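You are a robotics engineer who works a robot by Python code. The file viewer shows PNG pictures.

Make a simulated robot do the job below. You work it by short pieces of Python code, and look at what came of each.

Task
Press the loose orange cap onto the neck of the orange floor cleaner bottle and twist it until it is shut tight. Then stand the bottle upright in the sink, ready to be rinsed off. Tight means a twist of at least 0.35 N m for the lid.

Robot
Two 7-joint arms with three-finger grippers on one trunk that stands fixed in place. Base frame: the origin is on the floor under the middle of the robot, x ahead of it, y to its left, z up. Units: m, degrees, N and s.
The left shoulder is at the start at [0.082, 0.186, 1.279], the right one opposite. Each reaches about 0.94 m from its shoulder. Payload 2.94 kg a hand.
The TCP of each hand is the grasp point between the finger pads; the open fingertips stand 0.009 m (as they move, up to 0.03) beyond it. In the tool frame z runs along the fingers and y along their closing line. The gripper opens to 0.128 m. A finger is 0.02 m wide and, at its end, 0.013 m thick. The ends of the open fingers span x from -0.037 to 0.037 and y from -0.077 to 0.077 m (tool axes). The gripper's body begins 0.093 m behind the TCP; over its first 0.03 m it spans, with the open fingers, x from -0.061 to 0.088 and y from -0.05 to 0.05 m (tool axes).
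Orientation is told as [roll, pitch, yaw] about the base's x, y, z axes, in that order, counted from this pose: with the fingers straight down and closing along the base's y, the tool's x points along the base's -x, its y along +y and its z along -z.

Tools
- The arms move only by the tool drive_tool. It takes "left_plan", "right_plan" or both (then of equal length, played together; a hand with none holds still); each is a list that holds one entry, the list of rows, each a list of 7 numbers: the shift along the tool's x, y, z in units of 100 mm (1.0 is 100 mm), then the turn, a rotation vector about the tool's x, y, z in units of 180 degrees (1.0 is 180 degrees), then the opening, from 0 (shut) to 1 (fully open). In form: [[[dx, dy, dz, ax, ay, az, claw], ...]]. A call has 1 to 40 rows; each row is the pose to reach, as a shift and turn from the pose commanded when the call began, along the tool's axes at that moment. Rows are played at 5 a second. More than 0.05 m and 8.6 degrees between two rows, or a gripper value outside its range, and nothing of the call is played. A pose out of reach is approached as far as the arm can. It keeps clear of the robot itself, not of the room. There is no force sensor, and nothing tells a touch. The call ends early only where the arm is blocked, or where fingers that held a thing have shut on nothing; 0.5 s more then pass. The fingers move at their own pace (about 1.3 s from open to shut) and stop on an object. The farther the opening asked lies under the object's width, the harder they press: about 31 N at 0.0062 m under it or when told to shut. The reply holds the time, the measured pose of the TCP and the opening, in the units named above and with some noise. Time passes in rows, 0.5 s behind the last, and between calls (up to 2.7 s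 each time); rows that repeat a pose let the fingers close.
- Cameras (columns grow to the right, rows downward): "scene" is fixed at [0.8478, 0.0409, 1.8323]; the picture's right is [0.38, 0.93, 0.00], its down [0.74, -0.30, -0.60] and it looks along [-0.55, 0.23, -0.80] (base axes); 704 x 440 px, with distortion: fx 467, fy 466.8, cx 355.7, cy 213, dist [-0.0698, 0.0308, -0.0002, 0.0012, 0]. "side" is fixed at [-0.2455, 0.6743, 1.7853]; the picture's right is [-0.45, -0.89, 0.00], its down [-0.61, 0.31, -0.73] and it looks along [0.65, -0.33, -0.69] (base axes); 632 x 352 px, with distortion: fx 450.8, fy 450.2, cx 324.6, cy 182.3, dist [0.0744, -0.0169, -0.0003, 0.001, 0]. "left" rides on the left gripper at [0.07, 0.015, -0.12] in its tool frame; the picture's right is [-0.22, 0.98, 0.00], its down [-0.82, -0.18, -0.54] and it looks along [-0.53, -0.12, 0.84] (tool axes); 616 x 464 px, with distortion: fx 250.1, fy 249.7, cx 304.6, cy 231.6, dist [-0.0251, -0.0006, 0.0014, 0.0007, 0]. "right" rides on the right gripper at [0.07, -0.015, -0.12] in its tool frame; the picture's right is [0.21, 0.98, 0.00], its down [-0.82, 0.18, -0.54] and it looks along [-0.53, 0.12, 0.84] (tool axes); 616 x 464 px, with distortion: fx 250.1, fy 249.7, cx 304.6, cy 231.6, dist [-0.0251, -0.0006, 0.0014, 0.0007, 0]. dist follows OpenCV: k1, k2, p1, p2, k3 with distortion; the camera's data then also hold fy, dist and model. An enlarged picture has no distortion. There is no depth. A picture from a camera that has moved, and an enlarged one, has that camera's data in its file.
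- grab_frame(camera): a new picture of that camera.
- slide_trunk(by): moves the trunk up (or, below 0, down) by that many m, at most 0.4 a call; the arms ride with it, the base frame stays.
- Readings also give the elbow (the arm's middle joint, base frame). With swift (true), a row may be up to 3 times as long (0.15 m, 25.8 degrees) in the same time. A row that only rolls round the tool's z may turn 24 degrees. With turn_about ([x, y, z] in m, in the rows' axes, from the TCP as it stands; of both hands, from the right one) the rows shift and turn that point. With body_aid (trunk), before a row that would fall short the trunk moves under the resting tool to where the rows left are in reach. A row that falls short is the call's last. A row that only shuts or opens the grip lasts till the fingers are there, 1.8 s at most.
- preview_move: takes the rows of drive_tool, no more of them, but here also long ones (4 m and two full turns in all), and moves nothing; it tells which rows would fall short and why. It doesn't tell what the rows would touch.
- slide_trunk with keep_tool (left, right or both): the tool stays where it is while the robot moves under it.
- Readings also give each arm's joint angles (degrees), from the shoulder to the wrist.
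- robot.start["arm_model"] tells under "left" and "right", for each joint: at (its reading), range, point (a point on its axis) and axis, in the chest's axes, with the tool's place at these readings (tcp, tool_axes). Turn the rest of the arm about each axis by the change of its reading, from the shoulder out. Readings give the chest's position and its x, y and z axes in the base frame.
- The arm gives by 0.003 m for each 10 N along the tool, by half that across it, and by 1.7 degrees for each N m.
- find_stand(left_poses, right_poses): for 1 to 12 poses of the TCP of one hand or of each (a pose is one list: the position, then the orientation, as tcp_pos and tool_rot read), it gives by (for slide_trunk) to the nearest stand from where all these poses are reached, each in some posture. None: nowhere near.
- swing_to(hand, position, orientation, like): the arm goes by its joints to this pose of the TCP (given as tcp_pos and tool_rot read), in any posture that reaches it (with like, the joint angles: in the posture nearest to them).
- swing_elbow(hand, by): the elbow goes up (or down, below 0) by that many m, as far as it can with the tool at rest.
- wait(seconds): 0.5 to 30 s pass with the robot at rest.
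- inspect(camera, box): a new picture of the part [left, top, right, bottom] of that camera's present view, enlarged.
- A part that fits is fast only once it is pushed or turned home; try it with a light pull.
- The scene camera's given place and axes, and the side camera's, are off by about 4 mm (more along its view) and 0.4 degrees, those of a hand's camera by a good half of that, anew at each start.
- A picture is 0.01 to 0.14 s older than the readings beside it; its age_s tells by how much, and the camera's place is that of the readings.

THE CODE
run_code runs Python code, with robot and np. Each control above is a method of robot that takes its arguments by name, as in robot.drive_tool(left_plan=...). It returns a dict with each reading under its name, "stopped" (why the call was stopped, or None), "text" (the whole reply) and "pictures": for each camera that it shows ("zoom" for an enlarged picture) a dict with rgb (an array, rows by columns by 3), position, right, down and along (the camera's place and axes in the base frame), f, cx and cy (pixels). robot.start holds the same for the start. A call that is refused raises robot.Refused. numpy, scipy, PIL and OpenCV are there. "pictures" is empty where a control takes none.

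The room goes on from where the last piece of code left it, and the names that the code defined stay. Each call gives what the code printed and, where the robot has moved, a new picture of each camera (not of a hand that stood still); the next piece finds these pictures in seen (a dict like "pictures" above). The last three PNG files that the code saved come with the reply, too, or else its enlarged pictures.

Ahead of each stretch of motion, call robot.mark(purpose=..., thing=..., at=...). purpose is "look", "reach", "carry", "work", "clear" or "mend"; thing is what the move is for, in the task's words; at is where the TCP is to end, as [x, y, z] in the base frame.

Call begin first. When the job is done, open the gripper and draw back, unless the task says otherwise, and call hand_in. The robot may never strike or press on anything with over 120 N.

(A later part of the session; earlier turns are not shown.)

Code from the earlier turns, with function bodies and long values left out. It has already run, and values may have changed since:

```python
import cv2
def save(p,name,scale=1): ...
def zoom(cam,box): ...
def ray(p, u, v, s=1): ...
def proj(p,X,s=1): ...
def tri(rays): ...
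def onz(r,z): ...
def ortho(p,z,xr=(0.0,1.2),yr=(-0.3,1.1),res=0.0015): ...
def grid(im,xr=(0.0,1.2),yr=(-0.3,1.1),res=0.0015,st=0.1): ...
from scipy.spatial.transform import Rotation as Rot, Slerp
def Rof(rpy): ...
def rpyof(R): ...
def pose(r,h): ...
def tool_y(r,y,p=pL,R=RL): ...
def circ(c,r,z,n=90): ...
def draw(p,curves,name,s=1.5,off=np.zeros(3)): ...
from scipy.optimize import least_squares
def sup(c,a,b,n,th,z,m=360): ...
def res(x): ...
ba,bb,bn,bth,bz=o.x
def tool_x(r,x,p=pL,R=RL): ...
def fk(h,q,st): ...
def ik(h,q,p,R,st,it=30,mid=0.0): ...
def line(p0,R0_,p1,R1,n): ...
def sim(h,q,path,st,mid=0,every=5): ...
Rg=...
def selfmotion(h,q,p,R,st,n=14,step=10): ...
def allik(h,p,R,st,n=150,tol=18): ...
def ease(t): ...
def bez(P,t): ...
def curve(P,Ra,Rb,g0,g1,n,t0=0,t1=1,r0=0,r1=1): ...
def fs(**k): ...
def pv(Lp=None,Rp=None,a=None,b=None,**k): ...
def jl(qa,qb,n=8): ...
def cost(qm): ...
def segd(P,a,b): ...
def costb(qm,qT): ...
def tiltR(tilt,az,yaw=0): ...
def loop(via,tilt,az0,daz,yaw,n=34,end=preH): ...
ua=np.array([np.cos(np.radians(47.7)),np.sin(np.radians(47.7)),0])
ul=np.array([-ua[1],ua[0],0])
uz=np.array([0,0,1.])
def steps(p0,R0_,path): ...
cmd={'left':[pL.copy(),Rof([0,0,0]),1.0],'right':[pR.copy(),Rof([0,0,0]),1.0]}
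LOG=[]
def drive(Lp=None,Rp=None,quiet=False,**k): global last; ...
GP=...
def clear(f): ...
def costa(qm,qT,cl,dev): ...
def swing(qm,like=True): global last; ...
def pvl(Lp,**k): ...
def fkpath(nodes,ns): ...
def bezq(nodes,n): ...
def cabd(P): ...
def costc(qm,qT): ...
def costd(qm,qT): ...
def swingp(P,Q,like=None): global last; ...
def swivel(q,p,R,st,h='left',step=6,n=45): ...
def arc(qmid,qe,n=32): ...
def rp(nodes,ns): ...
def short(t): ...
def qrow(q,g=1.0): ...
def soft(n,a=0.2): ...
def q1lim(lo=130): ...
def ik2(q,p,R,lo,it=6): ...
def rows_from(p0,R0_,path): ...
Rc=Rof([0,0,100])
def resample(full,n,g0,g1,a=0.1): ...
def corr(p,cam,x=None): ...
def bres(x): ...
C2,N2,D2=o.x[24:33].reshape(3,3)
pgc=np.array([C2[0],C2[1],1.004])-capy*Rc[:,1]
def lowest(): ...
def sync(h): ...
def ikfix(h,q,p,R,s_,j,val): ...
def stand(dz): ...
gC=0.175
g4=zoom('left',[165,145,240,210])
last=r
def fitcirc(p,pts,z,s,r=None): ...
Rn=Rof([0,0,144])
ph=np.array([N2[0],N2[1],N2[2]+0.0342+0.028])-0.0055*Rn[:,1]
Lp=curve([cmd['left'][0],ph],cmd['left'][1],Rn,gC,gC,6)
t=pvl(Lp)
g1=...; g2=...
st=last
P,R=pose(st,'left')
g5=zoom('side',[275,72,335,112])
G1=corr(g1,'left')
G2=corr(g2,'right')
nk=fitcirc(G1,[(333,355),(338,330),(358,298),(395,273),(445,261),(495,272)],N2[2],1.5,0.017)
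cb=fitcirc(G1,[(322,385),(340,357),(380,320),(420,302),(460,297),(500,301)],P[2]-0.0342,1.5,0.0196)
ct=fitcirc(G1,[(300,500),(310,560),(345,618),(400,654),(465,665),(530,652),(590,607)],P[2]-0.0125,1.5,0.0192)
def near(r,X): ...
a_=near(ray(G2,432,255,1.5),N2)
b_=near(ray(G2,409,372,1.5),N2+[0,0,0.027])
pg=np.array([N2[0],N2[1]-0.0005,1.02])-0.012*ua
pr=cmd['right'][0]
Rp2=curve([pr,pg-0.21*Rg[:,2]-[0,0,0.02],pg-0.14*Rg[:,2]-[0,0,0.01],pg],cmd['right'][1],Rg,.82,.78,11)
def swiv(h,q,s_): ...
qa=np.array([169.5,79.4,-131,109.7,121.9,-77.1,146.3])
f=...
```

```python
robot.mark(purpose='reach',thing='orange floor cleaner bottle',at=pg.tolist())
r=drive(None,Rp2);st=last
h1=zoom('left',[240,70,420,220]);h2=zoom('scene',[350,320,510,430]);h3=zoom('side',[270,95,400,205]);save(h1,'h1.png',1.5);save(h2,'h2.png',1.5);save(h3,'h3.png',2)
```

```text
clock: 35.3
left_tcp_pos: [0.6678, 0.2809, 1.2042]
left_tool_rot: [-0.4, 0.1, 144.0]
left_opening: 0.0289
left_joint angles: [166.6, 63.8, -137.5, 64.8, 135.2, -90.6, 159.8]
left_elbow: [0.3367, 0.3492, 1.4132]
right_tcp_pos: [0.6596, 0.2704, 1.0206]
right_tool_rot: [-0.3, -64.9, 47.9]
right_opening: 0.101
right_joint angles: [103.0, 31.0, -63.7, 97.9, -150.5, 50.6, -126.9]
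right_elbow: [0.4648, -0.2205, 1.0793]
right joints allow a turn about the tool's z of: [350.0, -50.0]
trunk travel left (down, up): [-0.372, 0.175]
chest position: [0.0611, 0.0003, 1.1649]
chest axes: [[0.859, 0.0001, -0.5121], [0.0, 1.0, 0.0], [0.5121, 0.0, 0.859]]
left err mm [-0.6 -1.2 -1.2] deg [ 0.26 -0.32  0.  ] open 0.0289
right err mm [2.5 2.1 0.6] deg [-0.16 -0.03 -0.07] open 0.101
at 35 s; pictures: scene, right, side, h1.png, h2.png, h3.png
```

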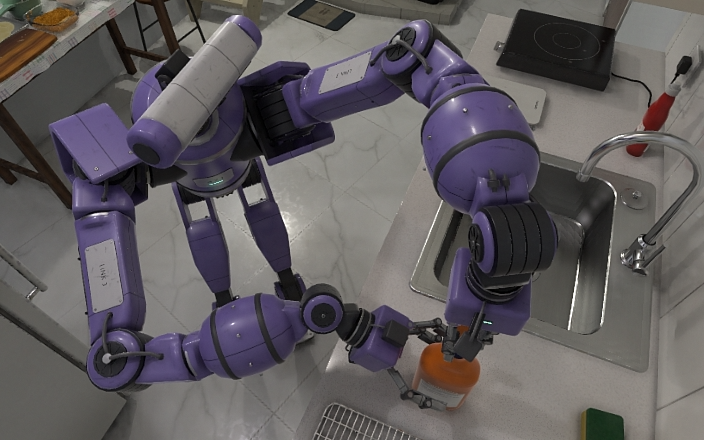

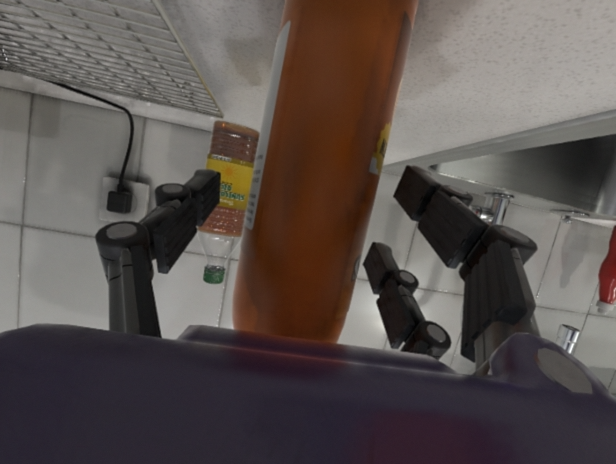

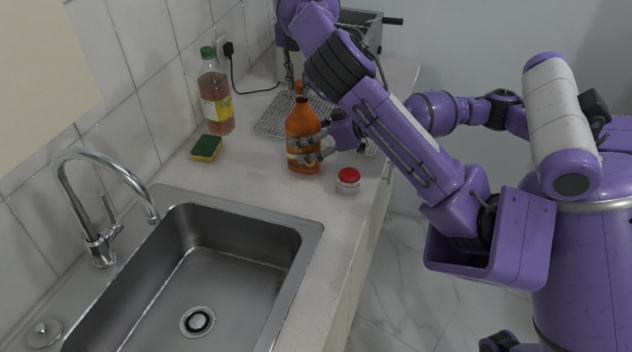

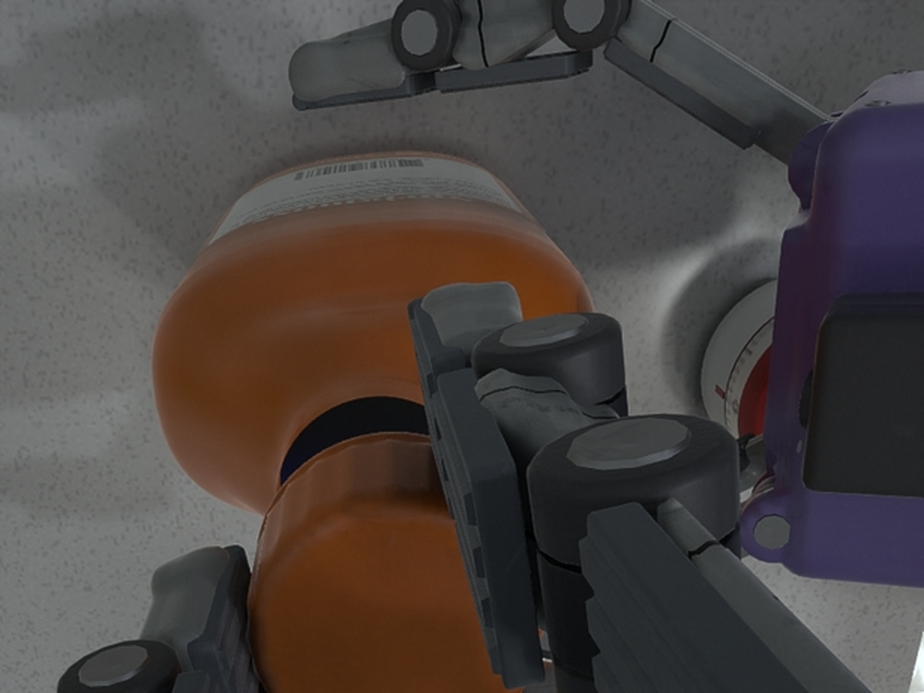

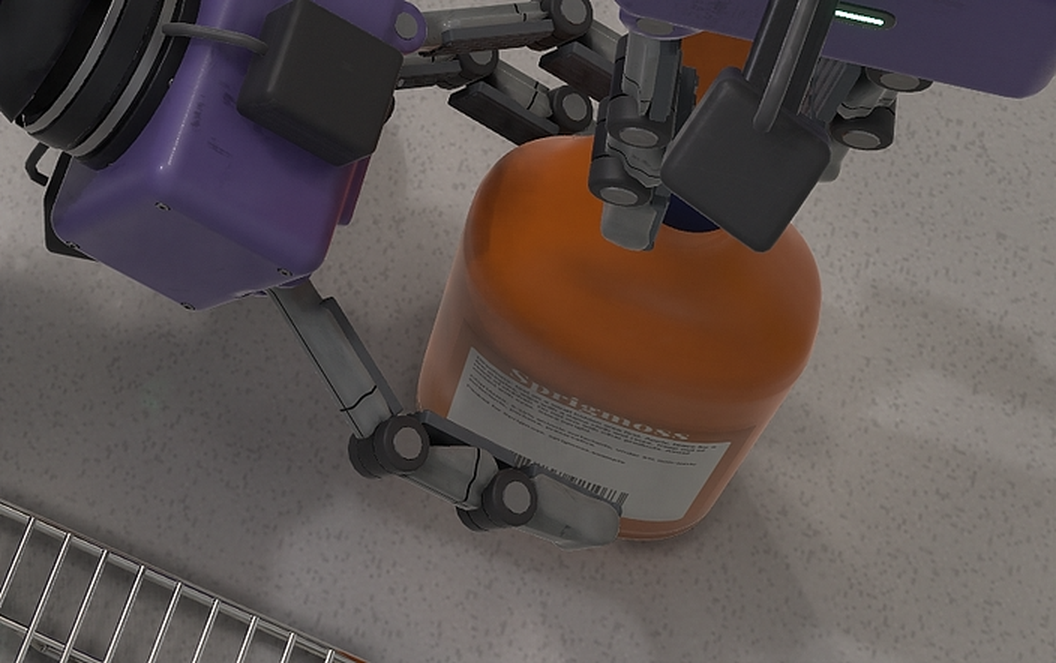

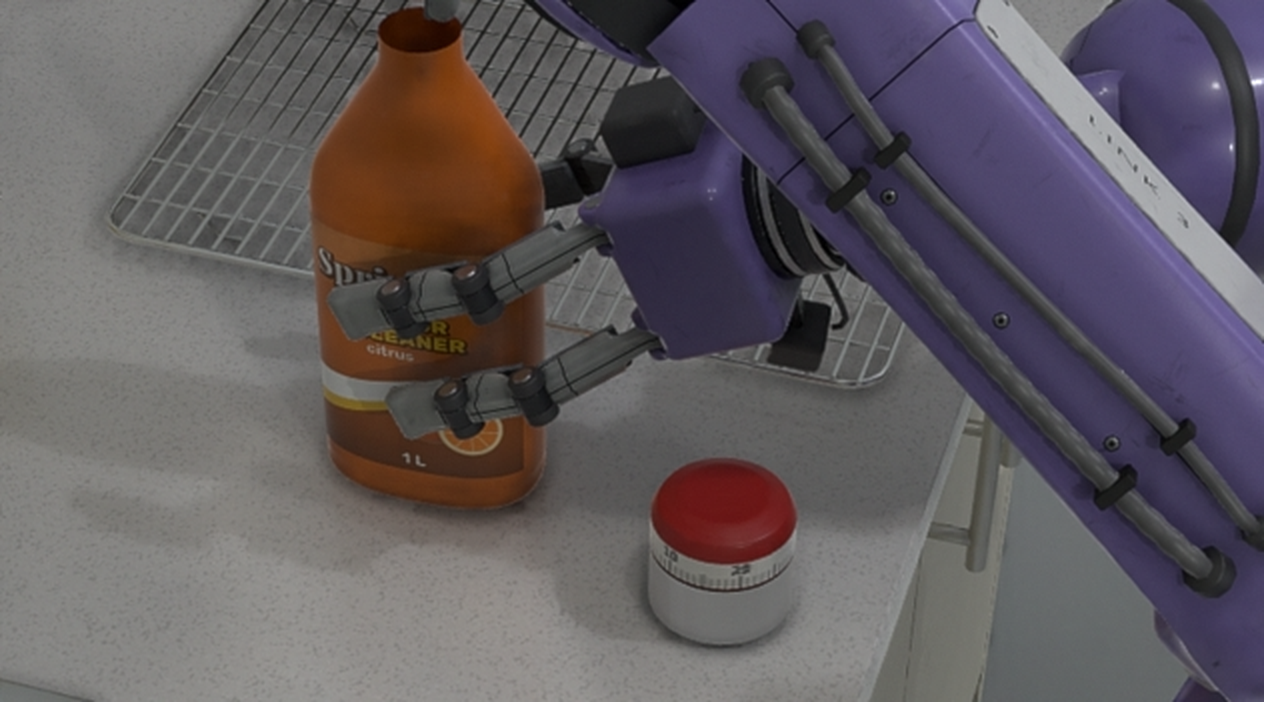

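```python
h4=zoom('right',[170,60,470,340]);H4=corr(h4,'right');PR,RR_=pose(st,'right')
Nn=np.array([0.6654,0.2768,N2[2]])
cv=[sup(Nn,ba,bb,bn,bth,z) for z in(0.96,0.99,1.02,1.05)]
w=st['right_opening']/2
for x0,x1,sd in((0.017,0.037,1),(-0.037,-0.017,1),(-0.01,0.01,-1)):
    cv.append(PR+np.array([[x0,sd*w,0.023],[x1,sd*w,0.023],[x1,sd*w,-0.007],[x0,sd*w,-0.007],[x0,sd*w,0.023]])@RR_.T)
draw(H4,cv,'d1.png',2);print(RR_.T@(np.r_[Nn[:2],1.02]-PR))
```

```text
[-0.0031  0.      0.0081]
at 35 s; pictures: d1.png
```

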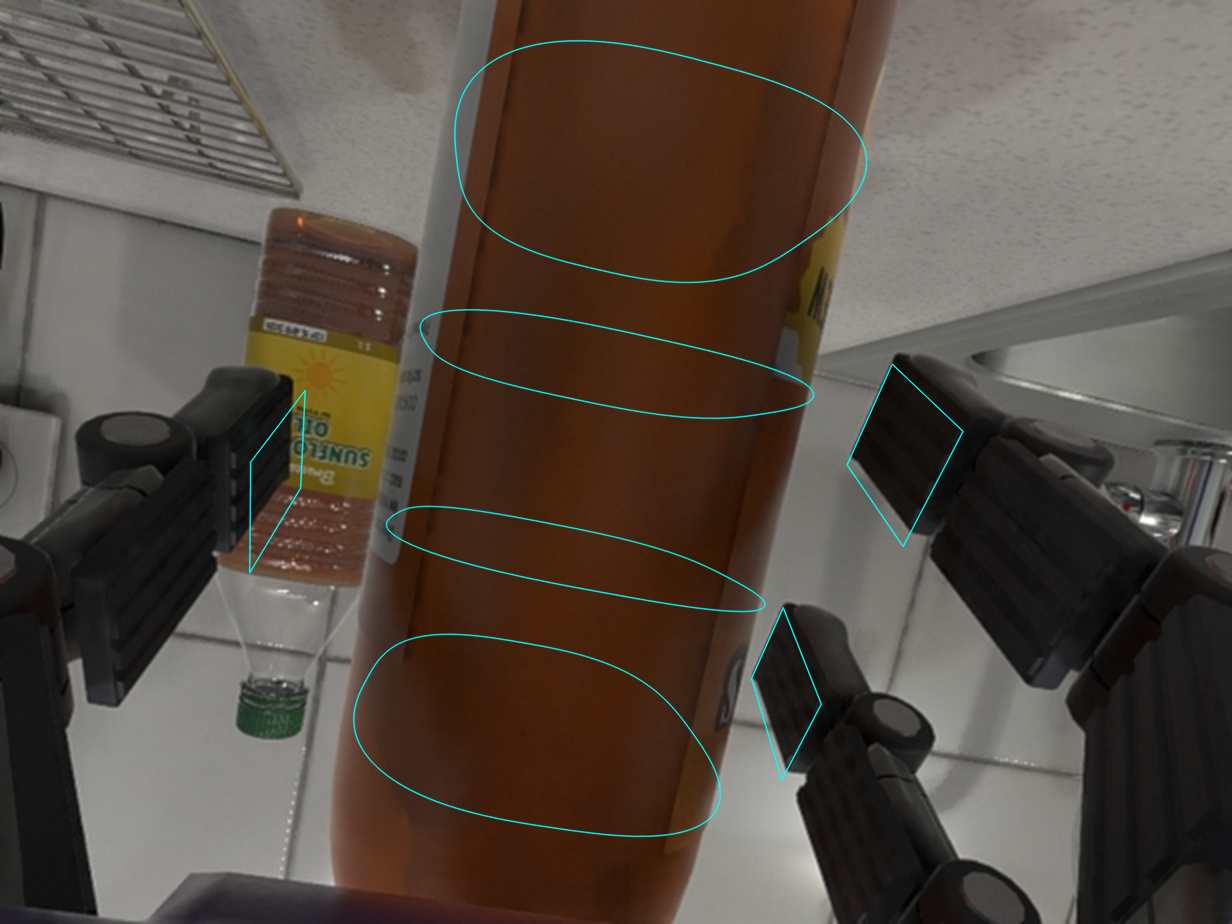

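```python
p,R,_=cmd['right']
r=drive(None,[(p,R,0.64),(p,R,0.52),(p,R,0.40)]);st=last
i1=zoom('left',[255,105,375,240]);i2=zoom('side',[275,72,335,112]);i3=zoom('scene',[350,320,510,430]);save(i1,'i1.png',1.5);save(i2,'i2.png',2);save(i3,'i3.png',1.5)
```

```text
clock: 37.5
left_tcp_pos: [0.6666, 0.2813, 1.2024]
left_tool_rot: [-0.4, 0.1, 144.0]
left_opening: 0.0289
left_joint angles: [166.6, 63.8, -137.5, 64.8, 135.2, -90.6, 159.8]
left_elbow: [0.3367, 0.3492, 1.4132]
right_tcp_pos: [0.6593, 0.2705, 1.0208]
right_tool_rot: [-0.2, -64.9, 47.9]
right_opening: 0.0608
right_joint angles: [103.0, 31.0, -63.7, 98.0, -150.4, 50.6, -126.9]
right_elbow: [0.4648, -0.2205, 1.0793]
right joints allow a turn about the tool's z of: [350.0, -50.0]
trunk travel left (down, up): [-0.372, 0.175]
chest position: [0.061, 0.0003, 1.1649]
chest axes: [[0.859, 0.0, -0.512], [0.0, 1.0, 0.0], [0.512, 0.0, 0.859]]
left err mm [-1.8 -0.8 -3. ] deg [ 0.26 -0.32  0.  ] open 0.0289
right err mm [2.2 2.2 0.8] deg [-0.13  0.    0.02] open 0.0608
at 38 s; pictures: scene, right, side, i1.png, i2.png, i3.png
```

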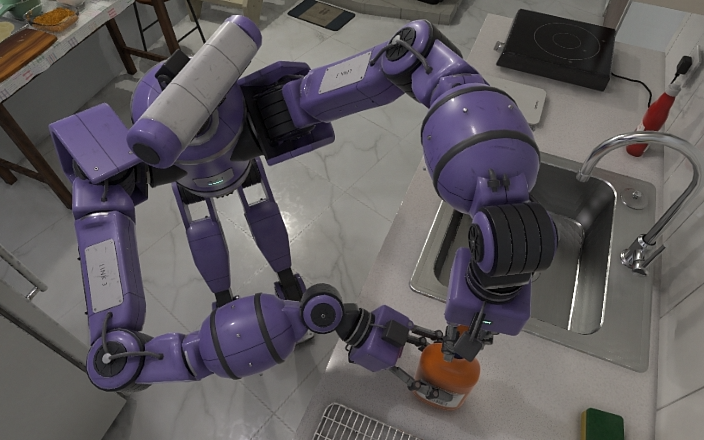

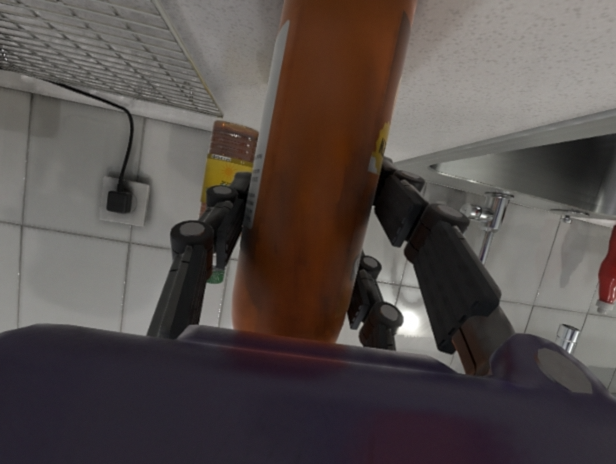

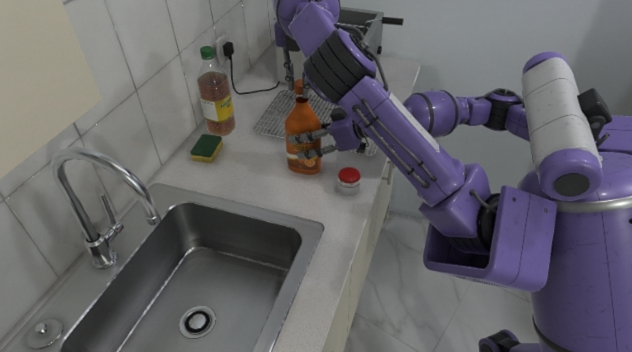

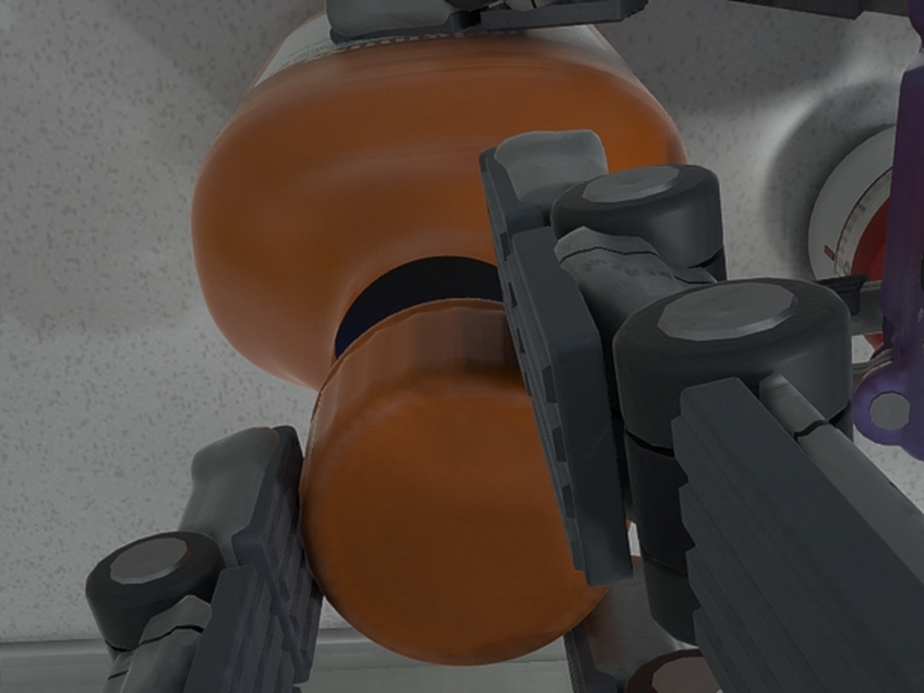

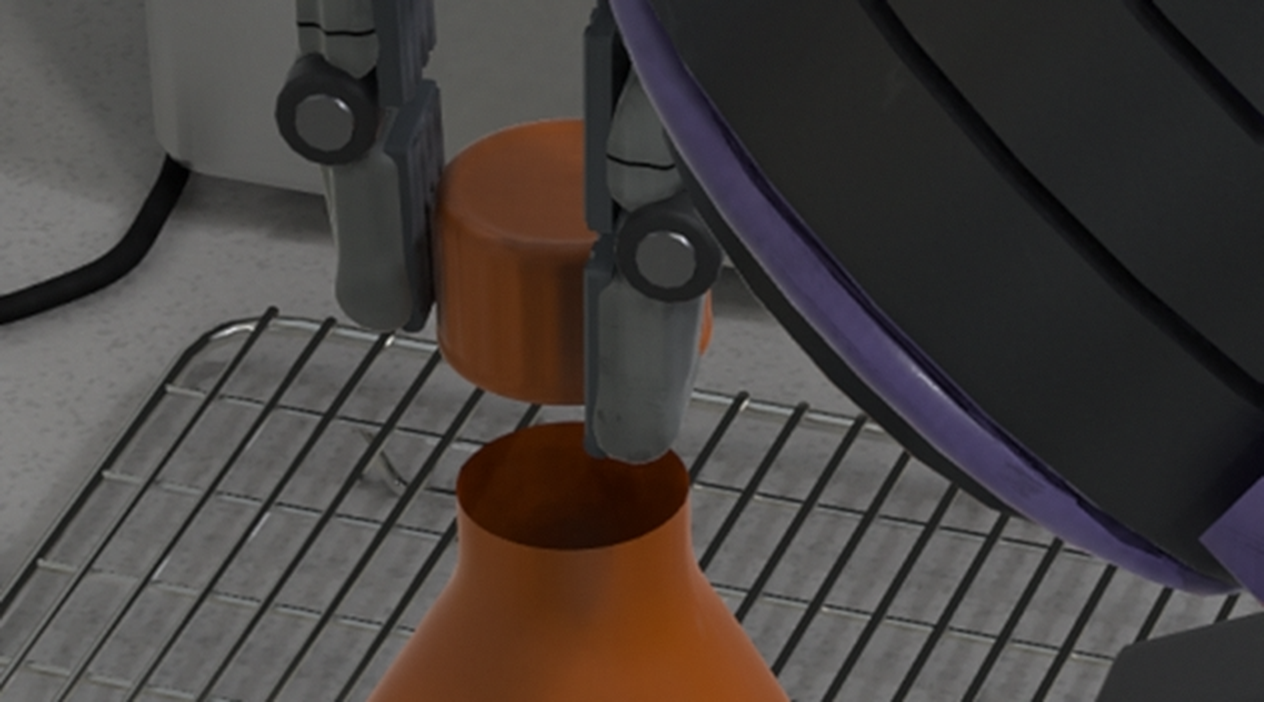

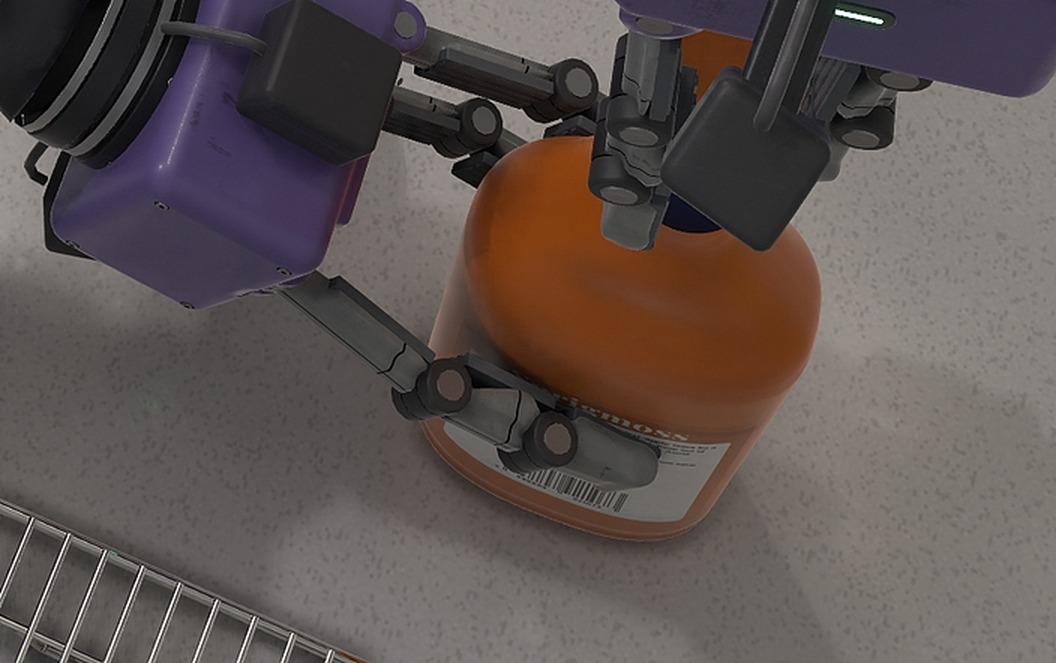

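```python
I1=corr(i1,'left');I2=corr(i2,'side')
zt=i1['position'][2]-(g1['position'][2]-1.2039)
print(zt)
nk=fitcirc(I1,[(335,352),(340,327),(360,295),(398,268),(448,256),(495,265)],zt-0.0342-0.0268,1.5,0.017)
cb=fitcirc(I1,[(322,385),(340,357),(380,320),(420,302),(460,297),(500,301)],zt-0.0342,1.5,0.0196)
d=nk[0][:2]-cb[0][:2];print(nk,cb,'neck-cap',d,'along ua',d@ua[:2],'ul',d@ul[:2])
a_=near(ray(I2,573,486,2),N2);print(a_)
nk2=fitcirc(I2,[(456,487),(480,447),(573,422),(690,490),(660,530),(575,550),(490,531)],a_[2],2);print(nk2)
cb2=fitcirc(I2,[(438,335),(460,368),(510,394),(570,404),(712,325),(703,350)],a_[2]+0.0268,2);print(cb2)
d2=nk2[0][:2]-cb2[0][:2];print(d2,d2@ua[:2],d2@ul[:2])
```

```text
1.2045
(array([0.6646, 0.2756, 0.017 ]), array([-0.16,  0.11,  0.11, -0.07, -0.02, -0.01])) (array([0.6636, 0.2748, 0.017 ]), array([ 0.02, -0.1 ,  0.03,  0.1 , -0.03, -0.04])) neck-cap [0.001  0.0008] along ua 0.001273106548011212 ul -0.0001848351323650972
[0.6651 0.2776 1.1431]
(array([0.6652, 0.2774, 0.0171]), array([ 0.11,  0.32, -0.28, -0.11,  0.36, -0.12, -0.3 ]))
(array([0.664 , 0.2767, 0.0195]), array([ 0.24, -0.31, -0.18,  0.37,  0.08, -0.19]))
[0.0013 0.0007] 0.0013659810632488552 -0.00046426092872040877
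at 38 s; pictures: none, as the robot has not moved
```

```python
p0=cmd['left'][0].copy();dxy=np.array([0.0011,0.0008,0])
z_touch=p0[2]-0.0268
pt=p0+dxy-[0,0,0.0268+0.005]
Lp=[(p0+0.7*dxy-[0,0,0.008],Rn,gC),(p0+dxy-[0,0,0.018],Rn,gC),(p0+dxy-[0,0,0.0245],Rn,gC),(p0+dxy-[0,0,0.0285],Rn,gC),(pt,Rn,gC)]
t=pvl(Lp);print(t)
def look(tag):
    a=zoom('left',[255,105,375,240]);b=zoom('side',[275,78,335,118]);save(a,tag+'1.png',1.5);save(b,tag+'2.png',2);return a,b
ref_side=zoom('side',[275,78,335,118])
if t.startswith('every'):
    robot.mark(purpose='carry',thing='orange cap',at=pt.tolist());r=drive(Lp);st=last
    j1,j2=look('j')
```

```text
every row is in reach
clock: 38.7
left_tcp_pos: [0.6699, 0.2829, 1.1724]
left_tool_rot: [-0.2, 0.1, 143.8]
left_opening: 0.0289
left_joint angles: [164.3, 65.5, -135.9, 68.0, 133.2, -87.6, 161.2]
left_elbow: [0.3418, 0.3605, 1.4005]
right_tcp_pos: [0.6594, 0.2705, 1.021]
right_tool_rot: [0.2, -64.9, 47.5]
right_opening: 0.0605
right_joint angles: [103.0, 31.0, -63.7, 97.8, -150.2, 50.4, -126.9]
right_elbow: [0.4648, -0.2205, 1.0793]
left joints allow a turn about the tool's z of: [30.0, -10.0]
trunk travel left (down, up): [-0.372, 0.175]
chest position: [0.0606, 0.0002, 1.1649]
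chest axes: [[0.8592, 0.0, -0.5117], [0.0, 1.0, 0.0001], [0.5117, -0.0001, 0.8592]]
left err mm [ 0.4 -0.  -1.2] deg [ 0.1 -0.2 -0.2] open 0.0289
right err mm [2.3 2.2 1. ] deg [-0.02  0.13 -0.02] open 0.0605
at 39 s; pictures: scene, left, side, j1.png, j2.png
```

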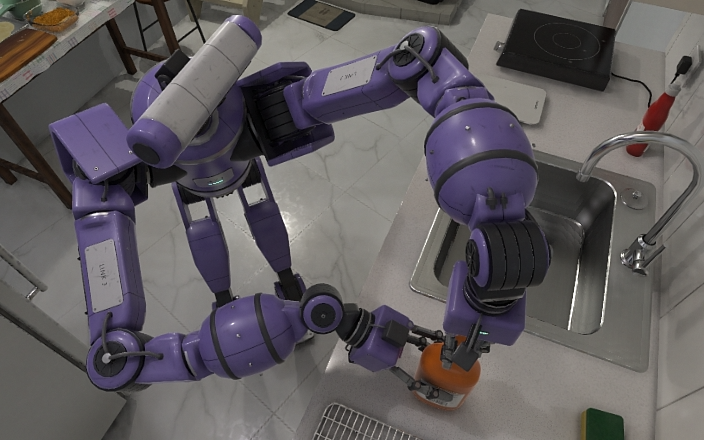

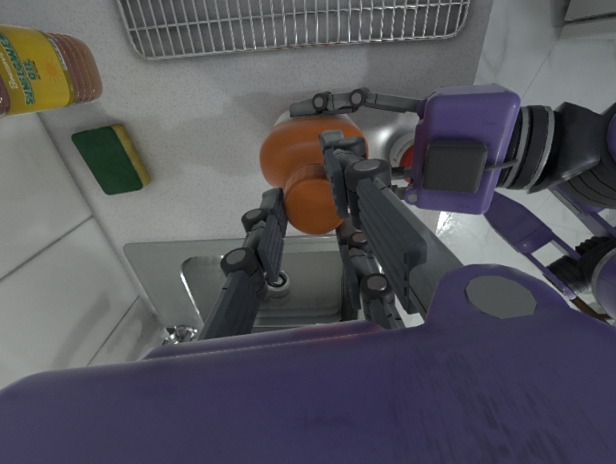

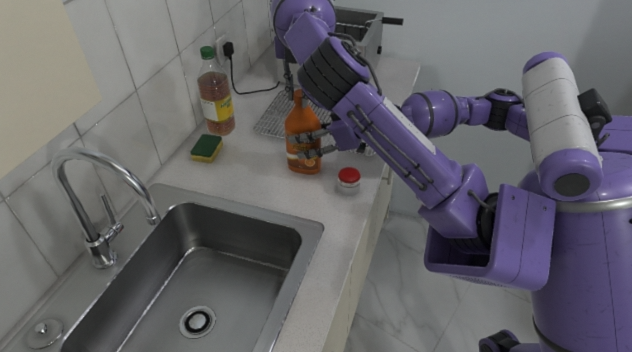

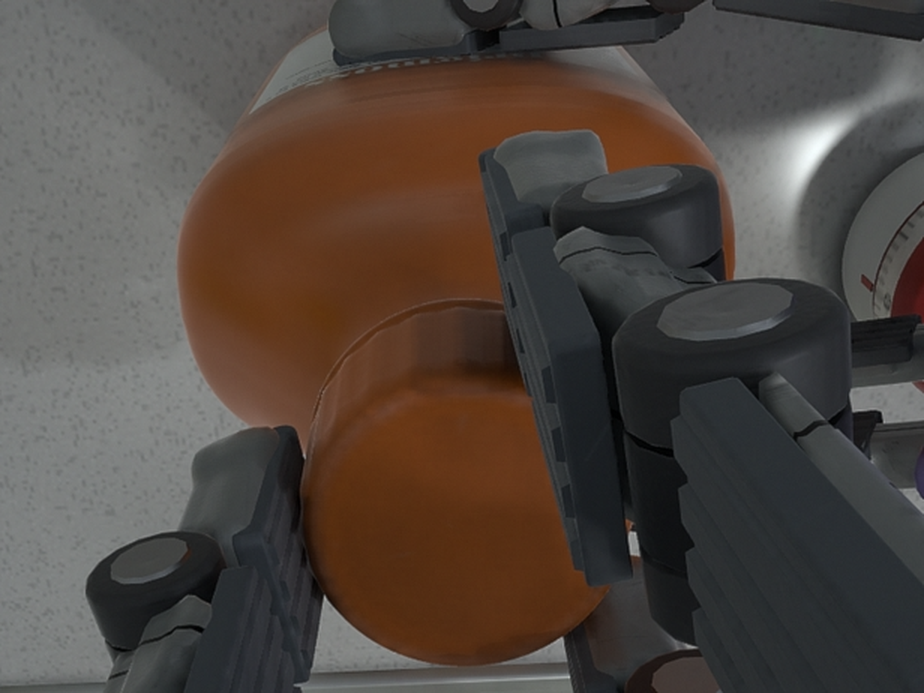

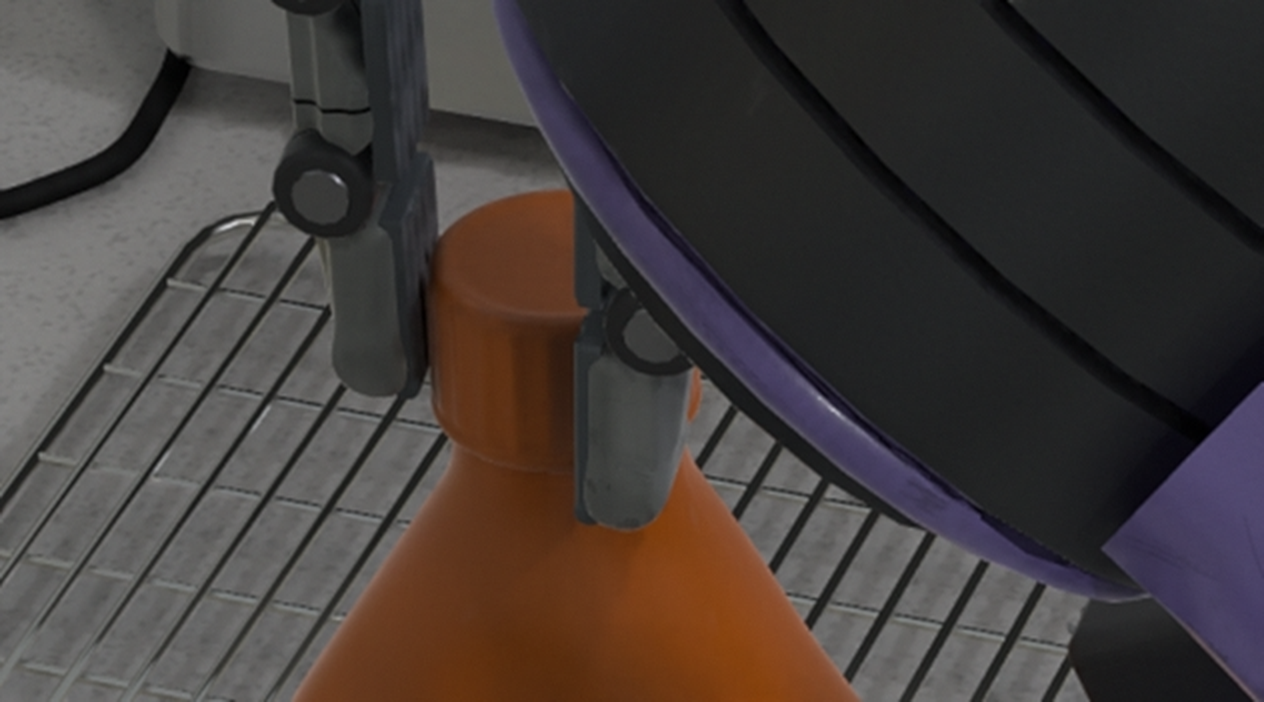

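```python
def fitring(p,pts,s,r=0.0195,ul0=0.0):
    def f(x):
        c=N2+x[0]*ua+ul0*ul
        return [np.linalg.norm(onz(ray(p,u,v,s),x[1])[:2]-c[:2])-r for u,v in pts]
    o=least_squares(f,[0,1.14]);return np.round([o.x[0]*1000,(o.x[1]-N2[2])*1000],2)
print(fitring(I2,[(438,335),(460,368),(510,394),(570,404),(712,325),(703,350)],2))
print(fitring(corr(j2,'side'),[(431,400),(450,436),(500,463),(560,472),(701,395),(693,418)],2))
def shift(a,b,box):
    l,t,r_,bt=box;A=cv2.cvtColor(a['rgb'],cv2.COLOR_RGB2LAB)[t:bt,l:r_,1].astype(np.float32);B=cv2.cvtColor(b['rgb'],cv2.COLOR_RGB2LAB)[t:bt,l:r_,1].astype(np.float32)
    W=np.eye(2,3,dtype=np.float32);cc,W=cv2.findTransformECC(A,B,W,cv2.MOTION_TRANSLATION);return W[:,2]/a['f']*np.dot(N2-a['position'],a['along'])*1000
print('bottle shift mm (right,down)',shift(ref_side,j2,(130,280,450,350)))
save(ref_side,'ref.png',2)
print(np.mean([robot.grab_frame(camera='left')['pictures']['left']['position'] for i in range(6)],0),np.std([robot.grab_frame(camera='left')['pictures']['left']['position'] for i in range(6)],0))
print(robot.grab_frame(camera='side')['text'])
```

```text
[-1.44 26.56]
[ 1.11 -3.16]
bottle shift mm (right,down) [-0.5989 -0.1688]
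[0.7167 0.2285 1.293 ] [0. 0. 0.]
taken
at 39 s; pictures: ref.png
```

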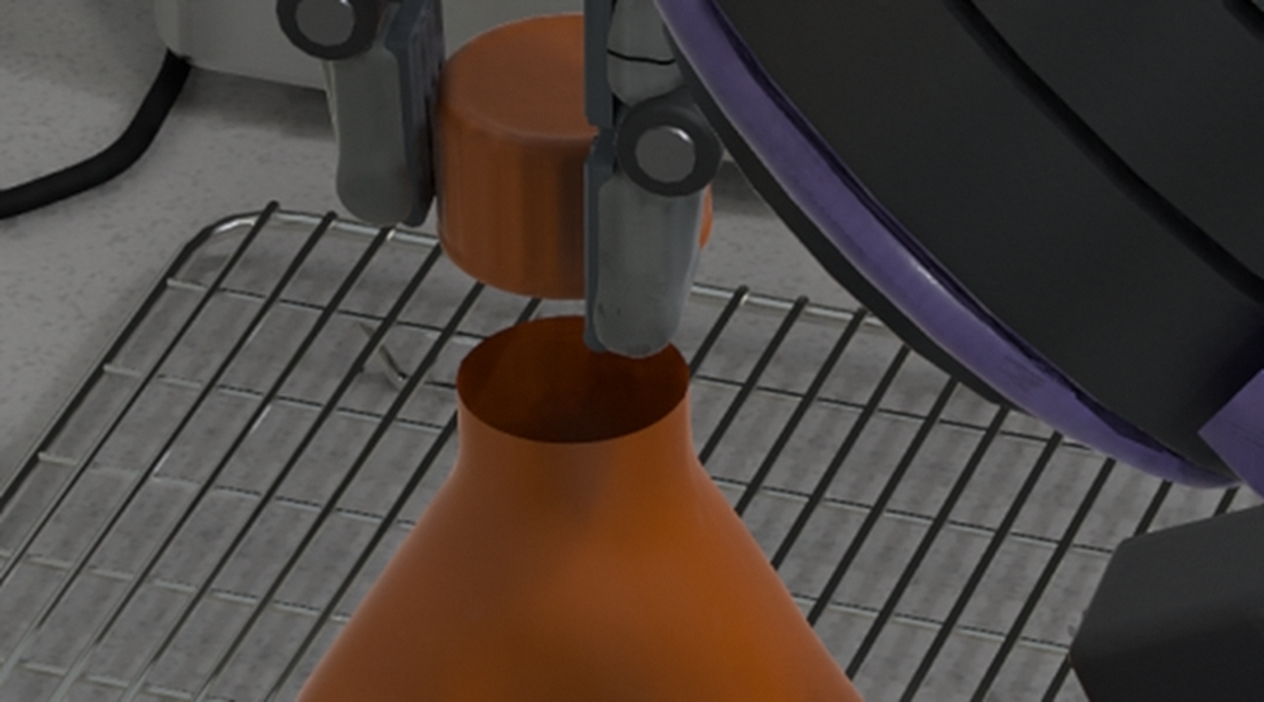

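```python
p0=cmd['left'][0].copy();pt=p0-0.0009*ua-[0,0,0.004]
robot.mark(purpose='work',thing='orange cap',at=pt.tolist())
r=drive([((p0+pt)/2,Rn,gC),(pt,Rn,gC)]);st=last
k1,k2=look('k')
def shiftg(a,b,box):
    l,t,r_,bt=box;A=cv2.cvtColor(a['rgb'],cv2.COLOR_RGB2GRAY);B=cv2.cvtColor(b['rgb'],cv2.COLOR_RGB2GRAY)
    m=cv2.matchTemplate(cv2.resize(B,None,fx=3,fy=3,interpolation=cv2.INTER_CUBIC),cv2.resize(A[t:bt,l:r_],None,fx=3,fy=3,interpolation=cv2.INTER_CUBIC),cv2.TM_CCOEFF_NORMED)
    _,mx,_,loc=cv2.minMaxLoc(m);return (np.array(loc)/3-[l,t])/a['f']*np.dot(N2-a['position'],a['along'])*1000,round(mx,2)
print('finger shift',shiftg(j2,k2,(140,75,182,120)),'bottle',shift(ref_side,k2,(130,290,450,350)))
print([x['position'] for x in(g1,i1,j1,k1)])
for s_ in LOG[-5:]: print(fk('left',s_['left_joint angles'],s_)[0])
```

```text
clock: 39.4
left_tcp_pos: [0.6684, 0.281, 1.1751]
left_tool_rot: [-0.6, 0.1, 143.9]
left_opening: 0.0289
left_joint angles: [162.7, 66.7, -132.1, 68.6, 130.5, -88.6, 162.8]
left_elbow: [0.3443, 0.3661, 1.3985]
right_tcp_pos: [0.6592, 0.27, 1.0208]
right_tool_rot: [0.5, -65.1, 47.4]
right_opening: 0.0605
right_joint angles: [102.7, 31.0, -63.6, 97.9, -150.6, 50.2, -126.8]
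right_elbow: [0.4628, -0.2197, 1.0766]
left joints allow a turn about the tool's z of: [20.0, -10.0]
trunk travel left (down, up): [-0.372, 0.175]
chest position: [0.0605, -0.0001, 1.1648]
chest axes: [[0.8596, 0.0001, -0.511], [0.0, 1.0, 0.0003], [0.511, -0.0003, 0.8596]]
left err mm [-0.5 -1.2  5.5] deg [ 0.43 -0.43 -0.1 ] open 0.0289
right err mm [2.1 1.7 0.8] deg [0.22 0.09 0.15] open 0.0605
finger shift (array([ 1.3622, -0.0973]), 0.93) bottle [ 0.1405 -0.2005]
[array([0.7145, 0.2259, 1.3228]), array([0.7145, 0.2262, 1.3234]), array([0.7167, 0.2285, 1.293 ]), array([0.7154, 0.2275, 1.2922])]
[0.6667 0.281  1.204 ]
[0.6671 0.2815 1.2037]
[0.667  0.2814 1.2037]
[0.669  0.2825 1.1749]
[0.6686 0.2811 1.1738]
at 39 s; pictures: scene, side, k1.png, k2.png
```

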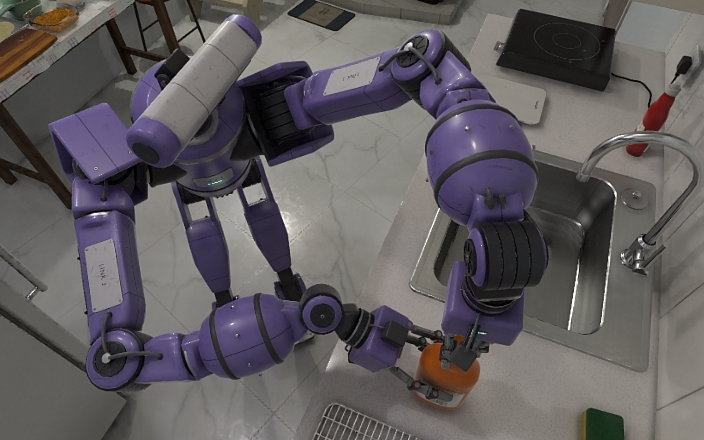

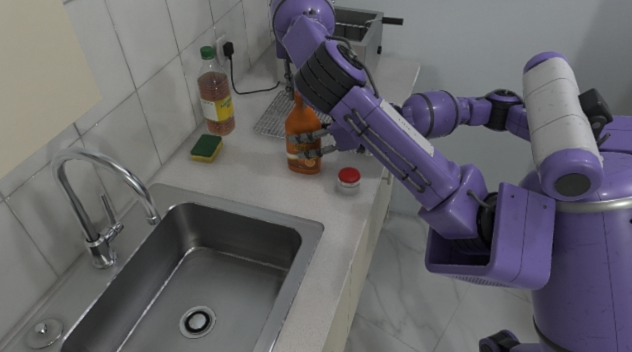

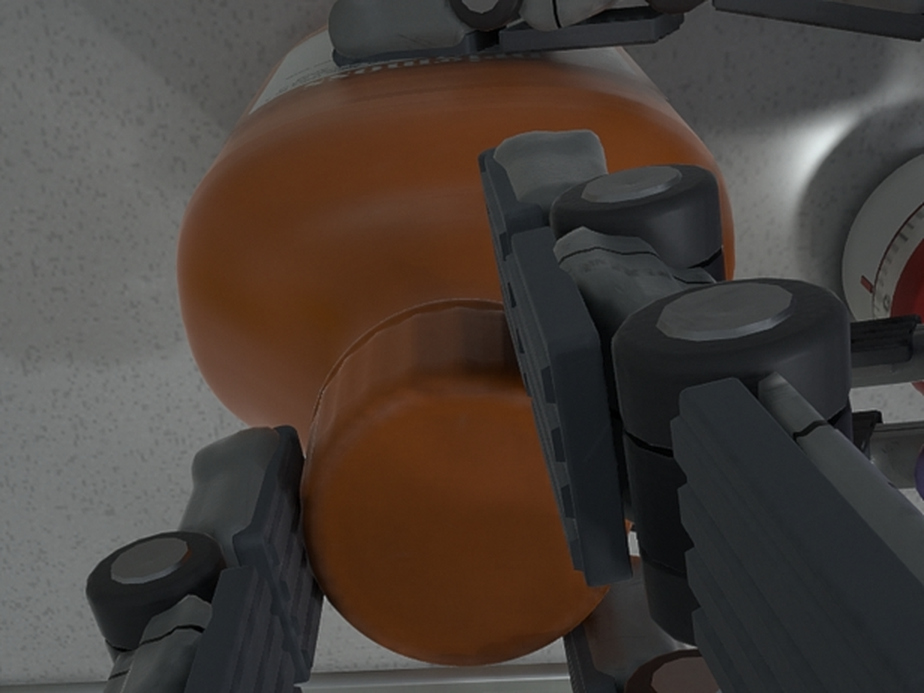

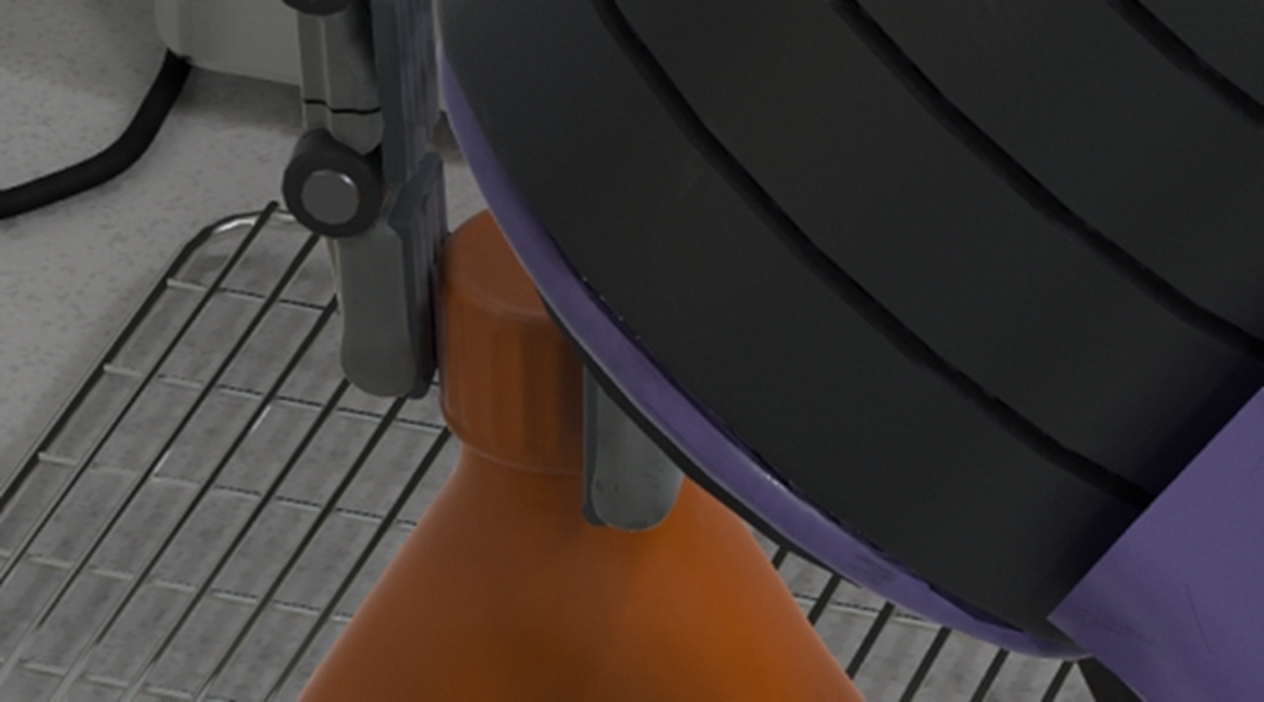

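```python
ca=np.array([0,0.0053,0])
def twrows(angs,dz=0,g=None):
    return [[[0,0,float(dz*abs(a/angs[-1])/0.1),0,0,float(a/180),cmd['left'][2] if g is None else g] for a in angs]]
for angs in(np.arange(18,330,18),np.arange(8.4,330,8.4)):
    try: print(robot.preview_move(left_plan=twrows(angs),turn_about=ca.tolist())['text'])
    except robot.Refused as e: print(e)
```

```text
every row is in reach
every row is in reach
at 39 s; pictures: scene, side
```

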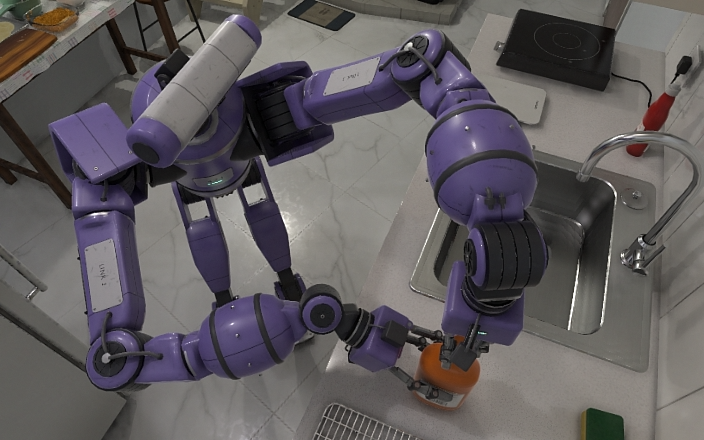

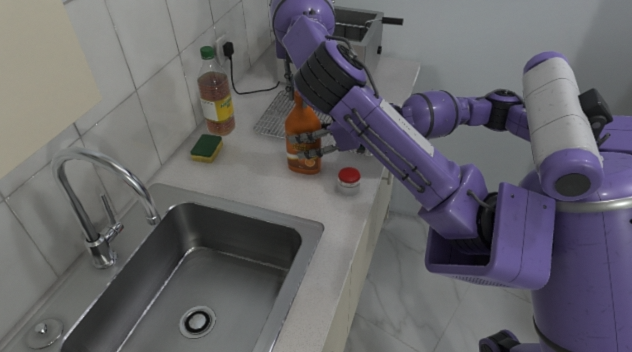

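```python
TW=0
def twist(total,step=15,dz=0,quiet=False):
    global last,TW,st
    n=max(1,int(np.ceil(abs(total)/step)))
    angs=total*(soft(n+1,0.12) if n>3 else np.linspace(0,1,n+1)[1:])
    p,R,g=cmd['left'];R2=R@Rot.from_rotvec([0,0,np.radians(total)]).as_matrix();p2=p+R@ca-R2@ca+R[:,2]*dz
    robot.mark(purpose='work',thing='orange cap',at=p2.tolist())
    r=robot.drive_tool(left_plan=twrows(angs,dz),turn_about=ca.tolist());last=st=r;LOG.append({a:b for a,b in r.items() if a!='pictures'})
    cmd['left']=[p2,R2,g];TW+=total
    if not quiet or r['stopped'] or 'out of reach' in r['text']:print(r['text'])
    print('turned',TW)
    for h in('left','right'):
        p,R=pose(r,h);print(h,'err mm',np.round((p-cmd[h][0])*1000,1),'fk',np.round((fk(h,r[h+'_joint angles'],r)[0]-cmd[h][0])*1000,1),'deg',np.round(np.degrees(Rot.from_matrix(R@cmd[h][1].T).as_rotvec()),2),'open',r[h+'_opening'],r[h+'_joint angles'])
    return r
r=twist(230)
l1,l2=look('l');print('bottle',shift(ref_side,l2,(130,290,450,350)))
```

```text
clock: 42.2
left_tcp_pos: [0.6657, 0.2708, 1.1728]
left_tool_rot: [-0.5, -0.3, -6.9]
left_opening: 0.0284
left_joint angles: [161.3, 67.9, -127.9, 70.1, 128.8, -89.5, 14.4]
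left_elbow: [0.3422, 0.3726, 1.3899]
right_tcp_pos: [0.6592, 0.27, 1.0208]
right_tool_rot: [0.7, -65.1, 47.2]
right_opening: 0.0605
right_joint angles: [102.8, 31.0, -63.6, 98.1, -150.6, 50.4, -126.6]
right_elbow: [0.4652, -0.2215, 1.0761]
left joints allow a turn about the tool's z of: [10.0, -160.0]
trunk travel left (down, up): [-0.371, 0.176]
chest position: [0.0619, 0.001, 1.1621]
chest axes: [[0.859, 0.0, -0.512], [0.0, 1.0, 0.0], [0.512, 0.0, 0.859]]
stopped in row 13 (left hand): the arm was blocked (arm near the robot's body); the commanded pose is now the measured one
turned 230
left err mm [ 5.2 -6.8  3.2] fk [ 5.7 -5.6  0.6] deg [-0.61  0.17 79.1 ] open 0.0284 [161.3, 67.9, -127.9, 70.1, 128.8, -89.5, 14.4]
right err mm [2.1 1.7 0.8] fk [ 2.7  3.2 -0.4] deg [0.27 0.15 0.13] open 0.0605 [102.8, 31.0, -63.6, 98.1, -150.6, 50.4, -126.6]
bottle [-2.1957  2.3797]
at 42 s; pictures: scene, left, side, l1.png, l2.png
```

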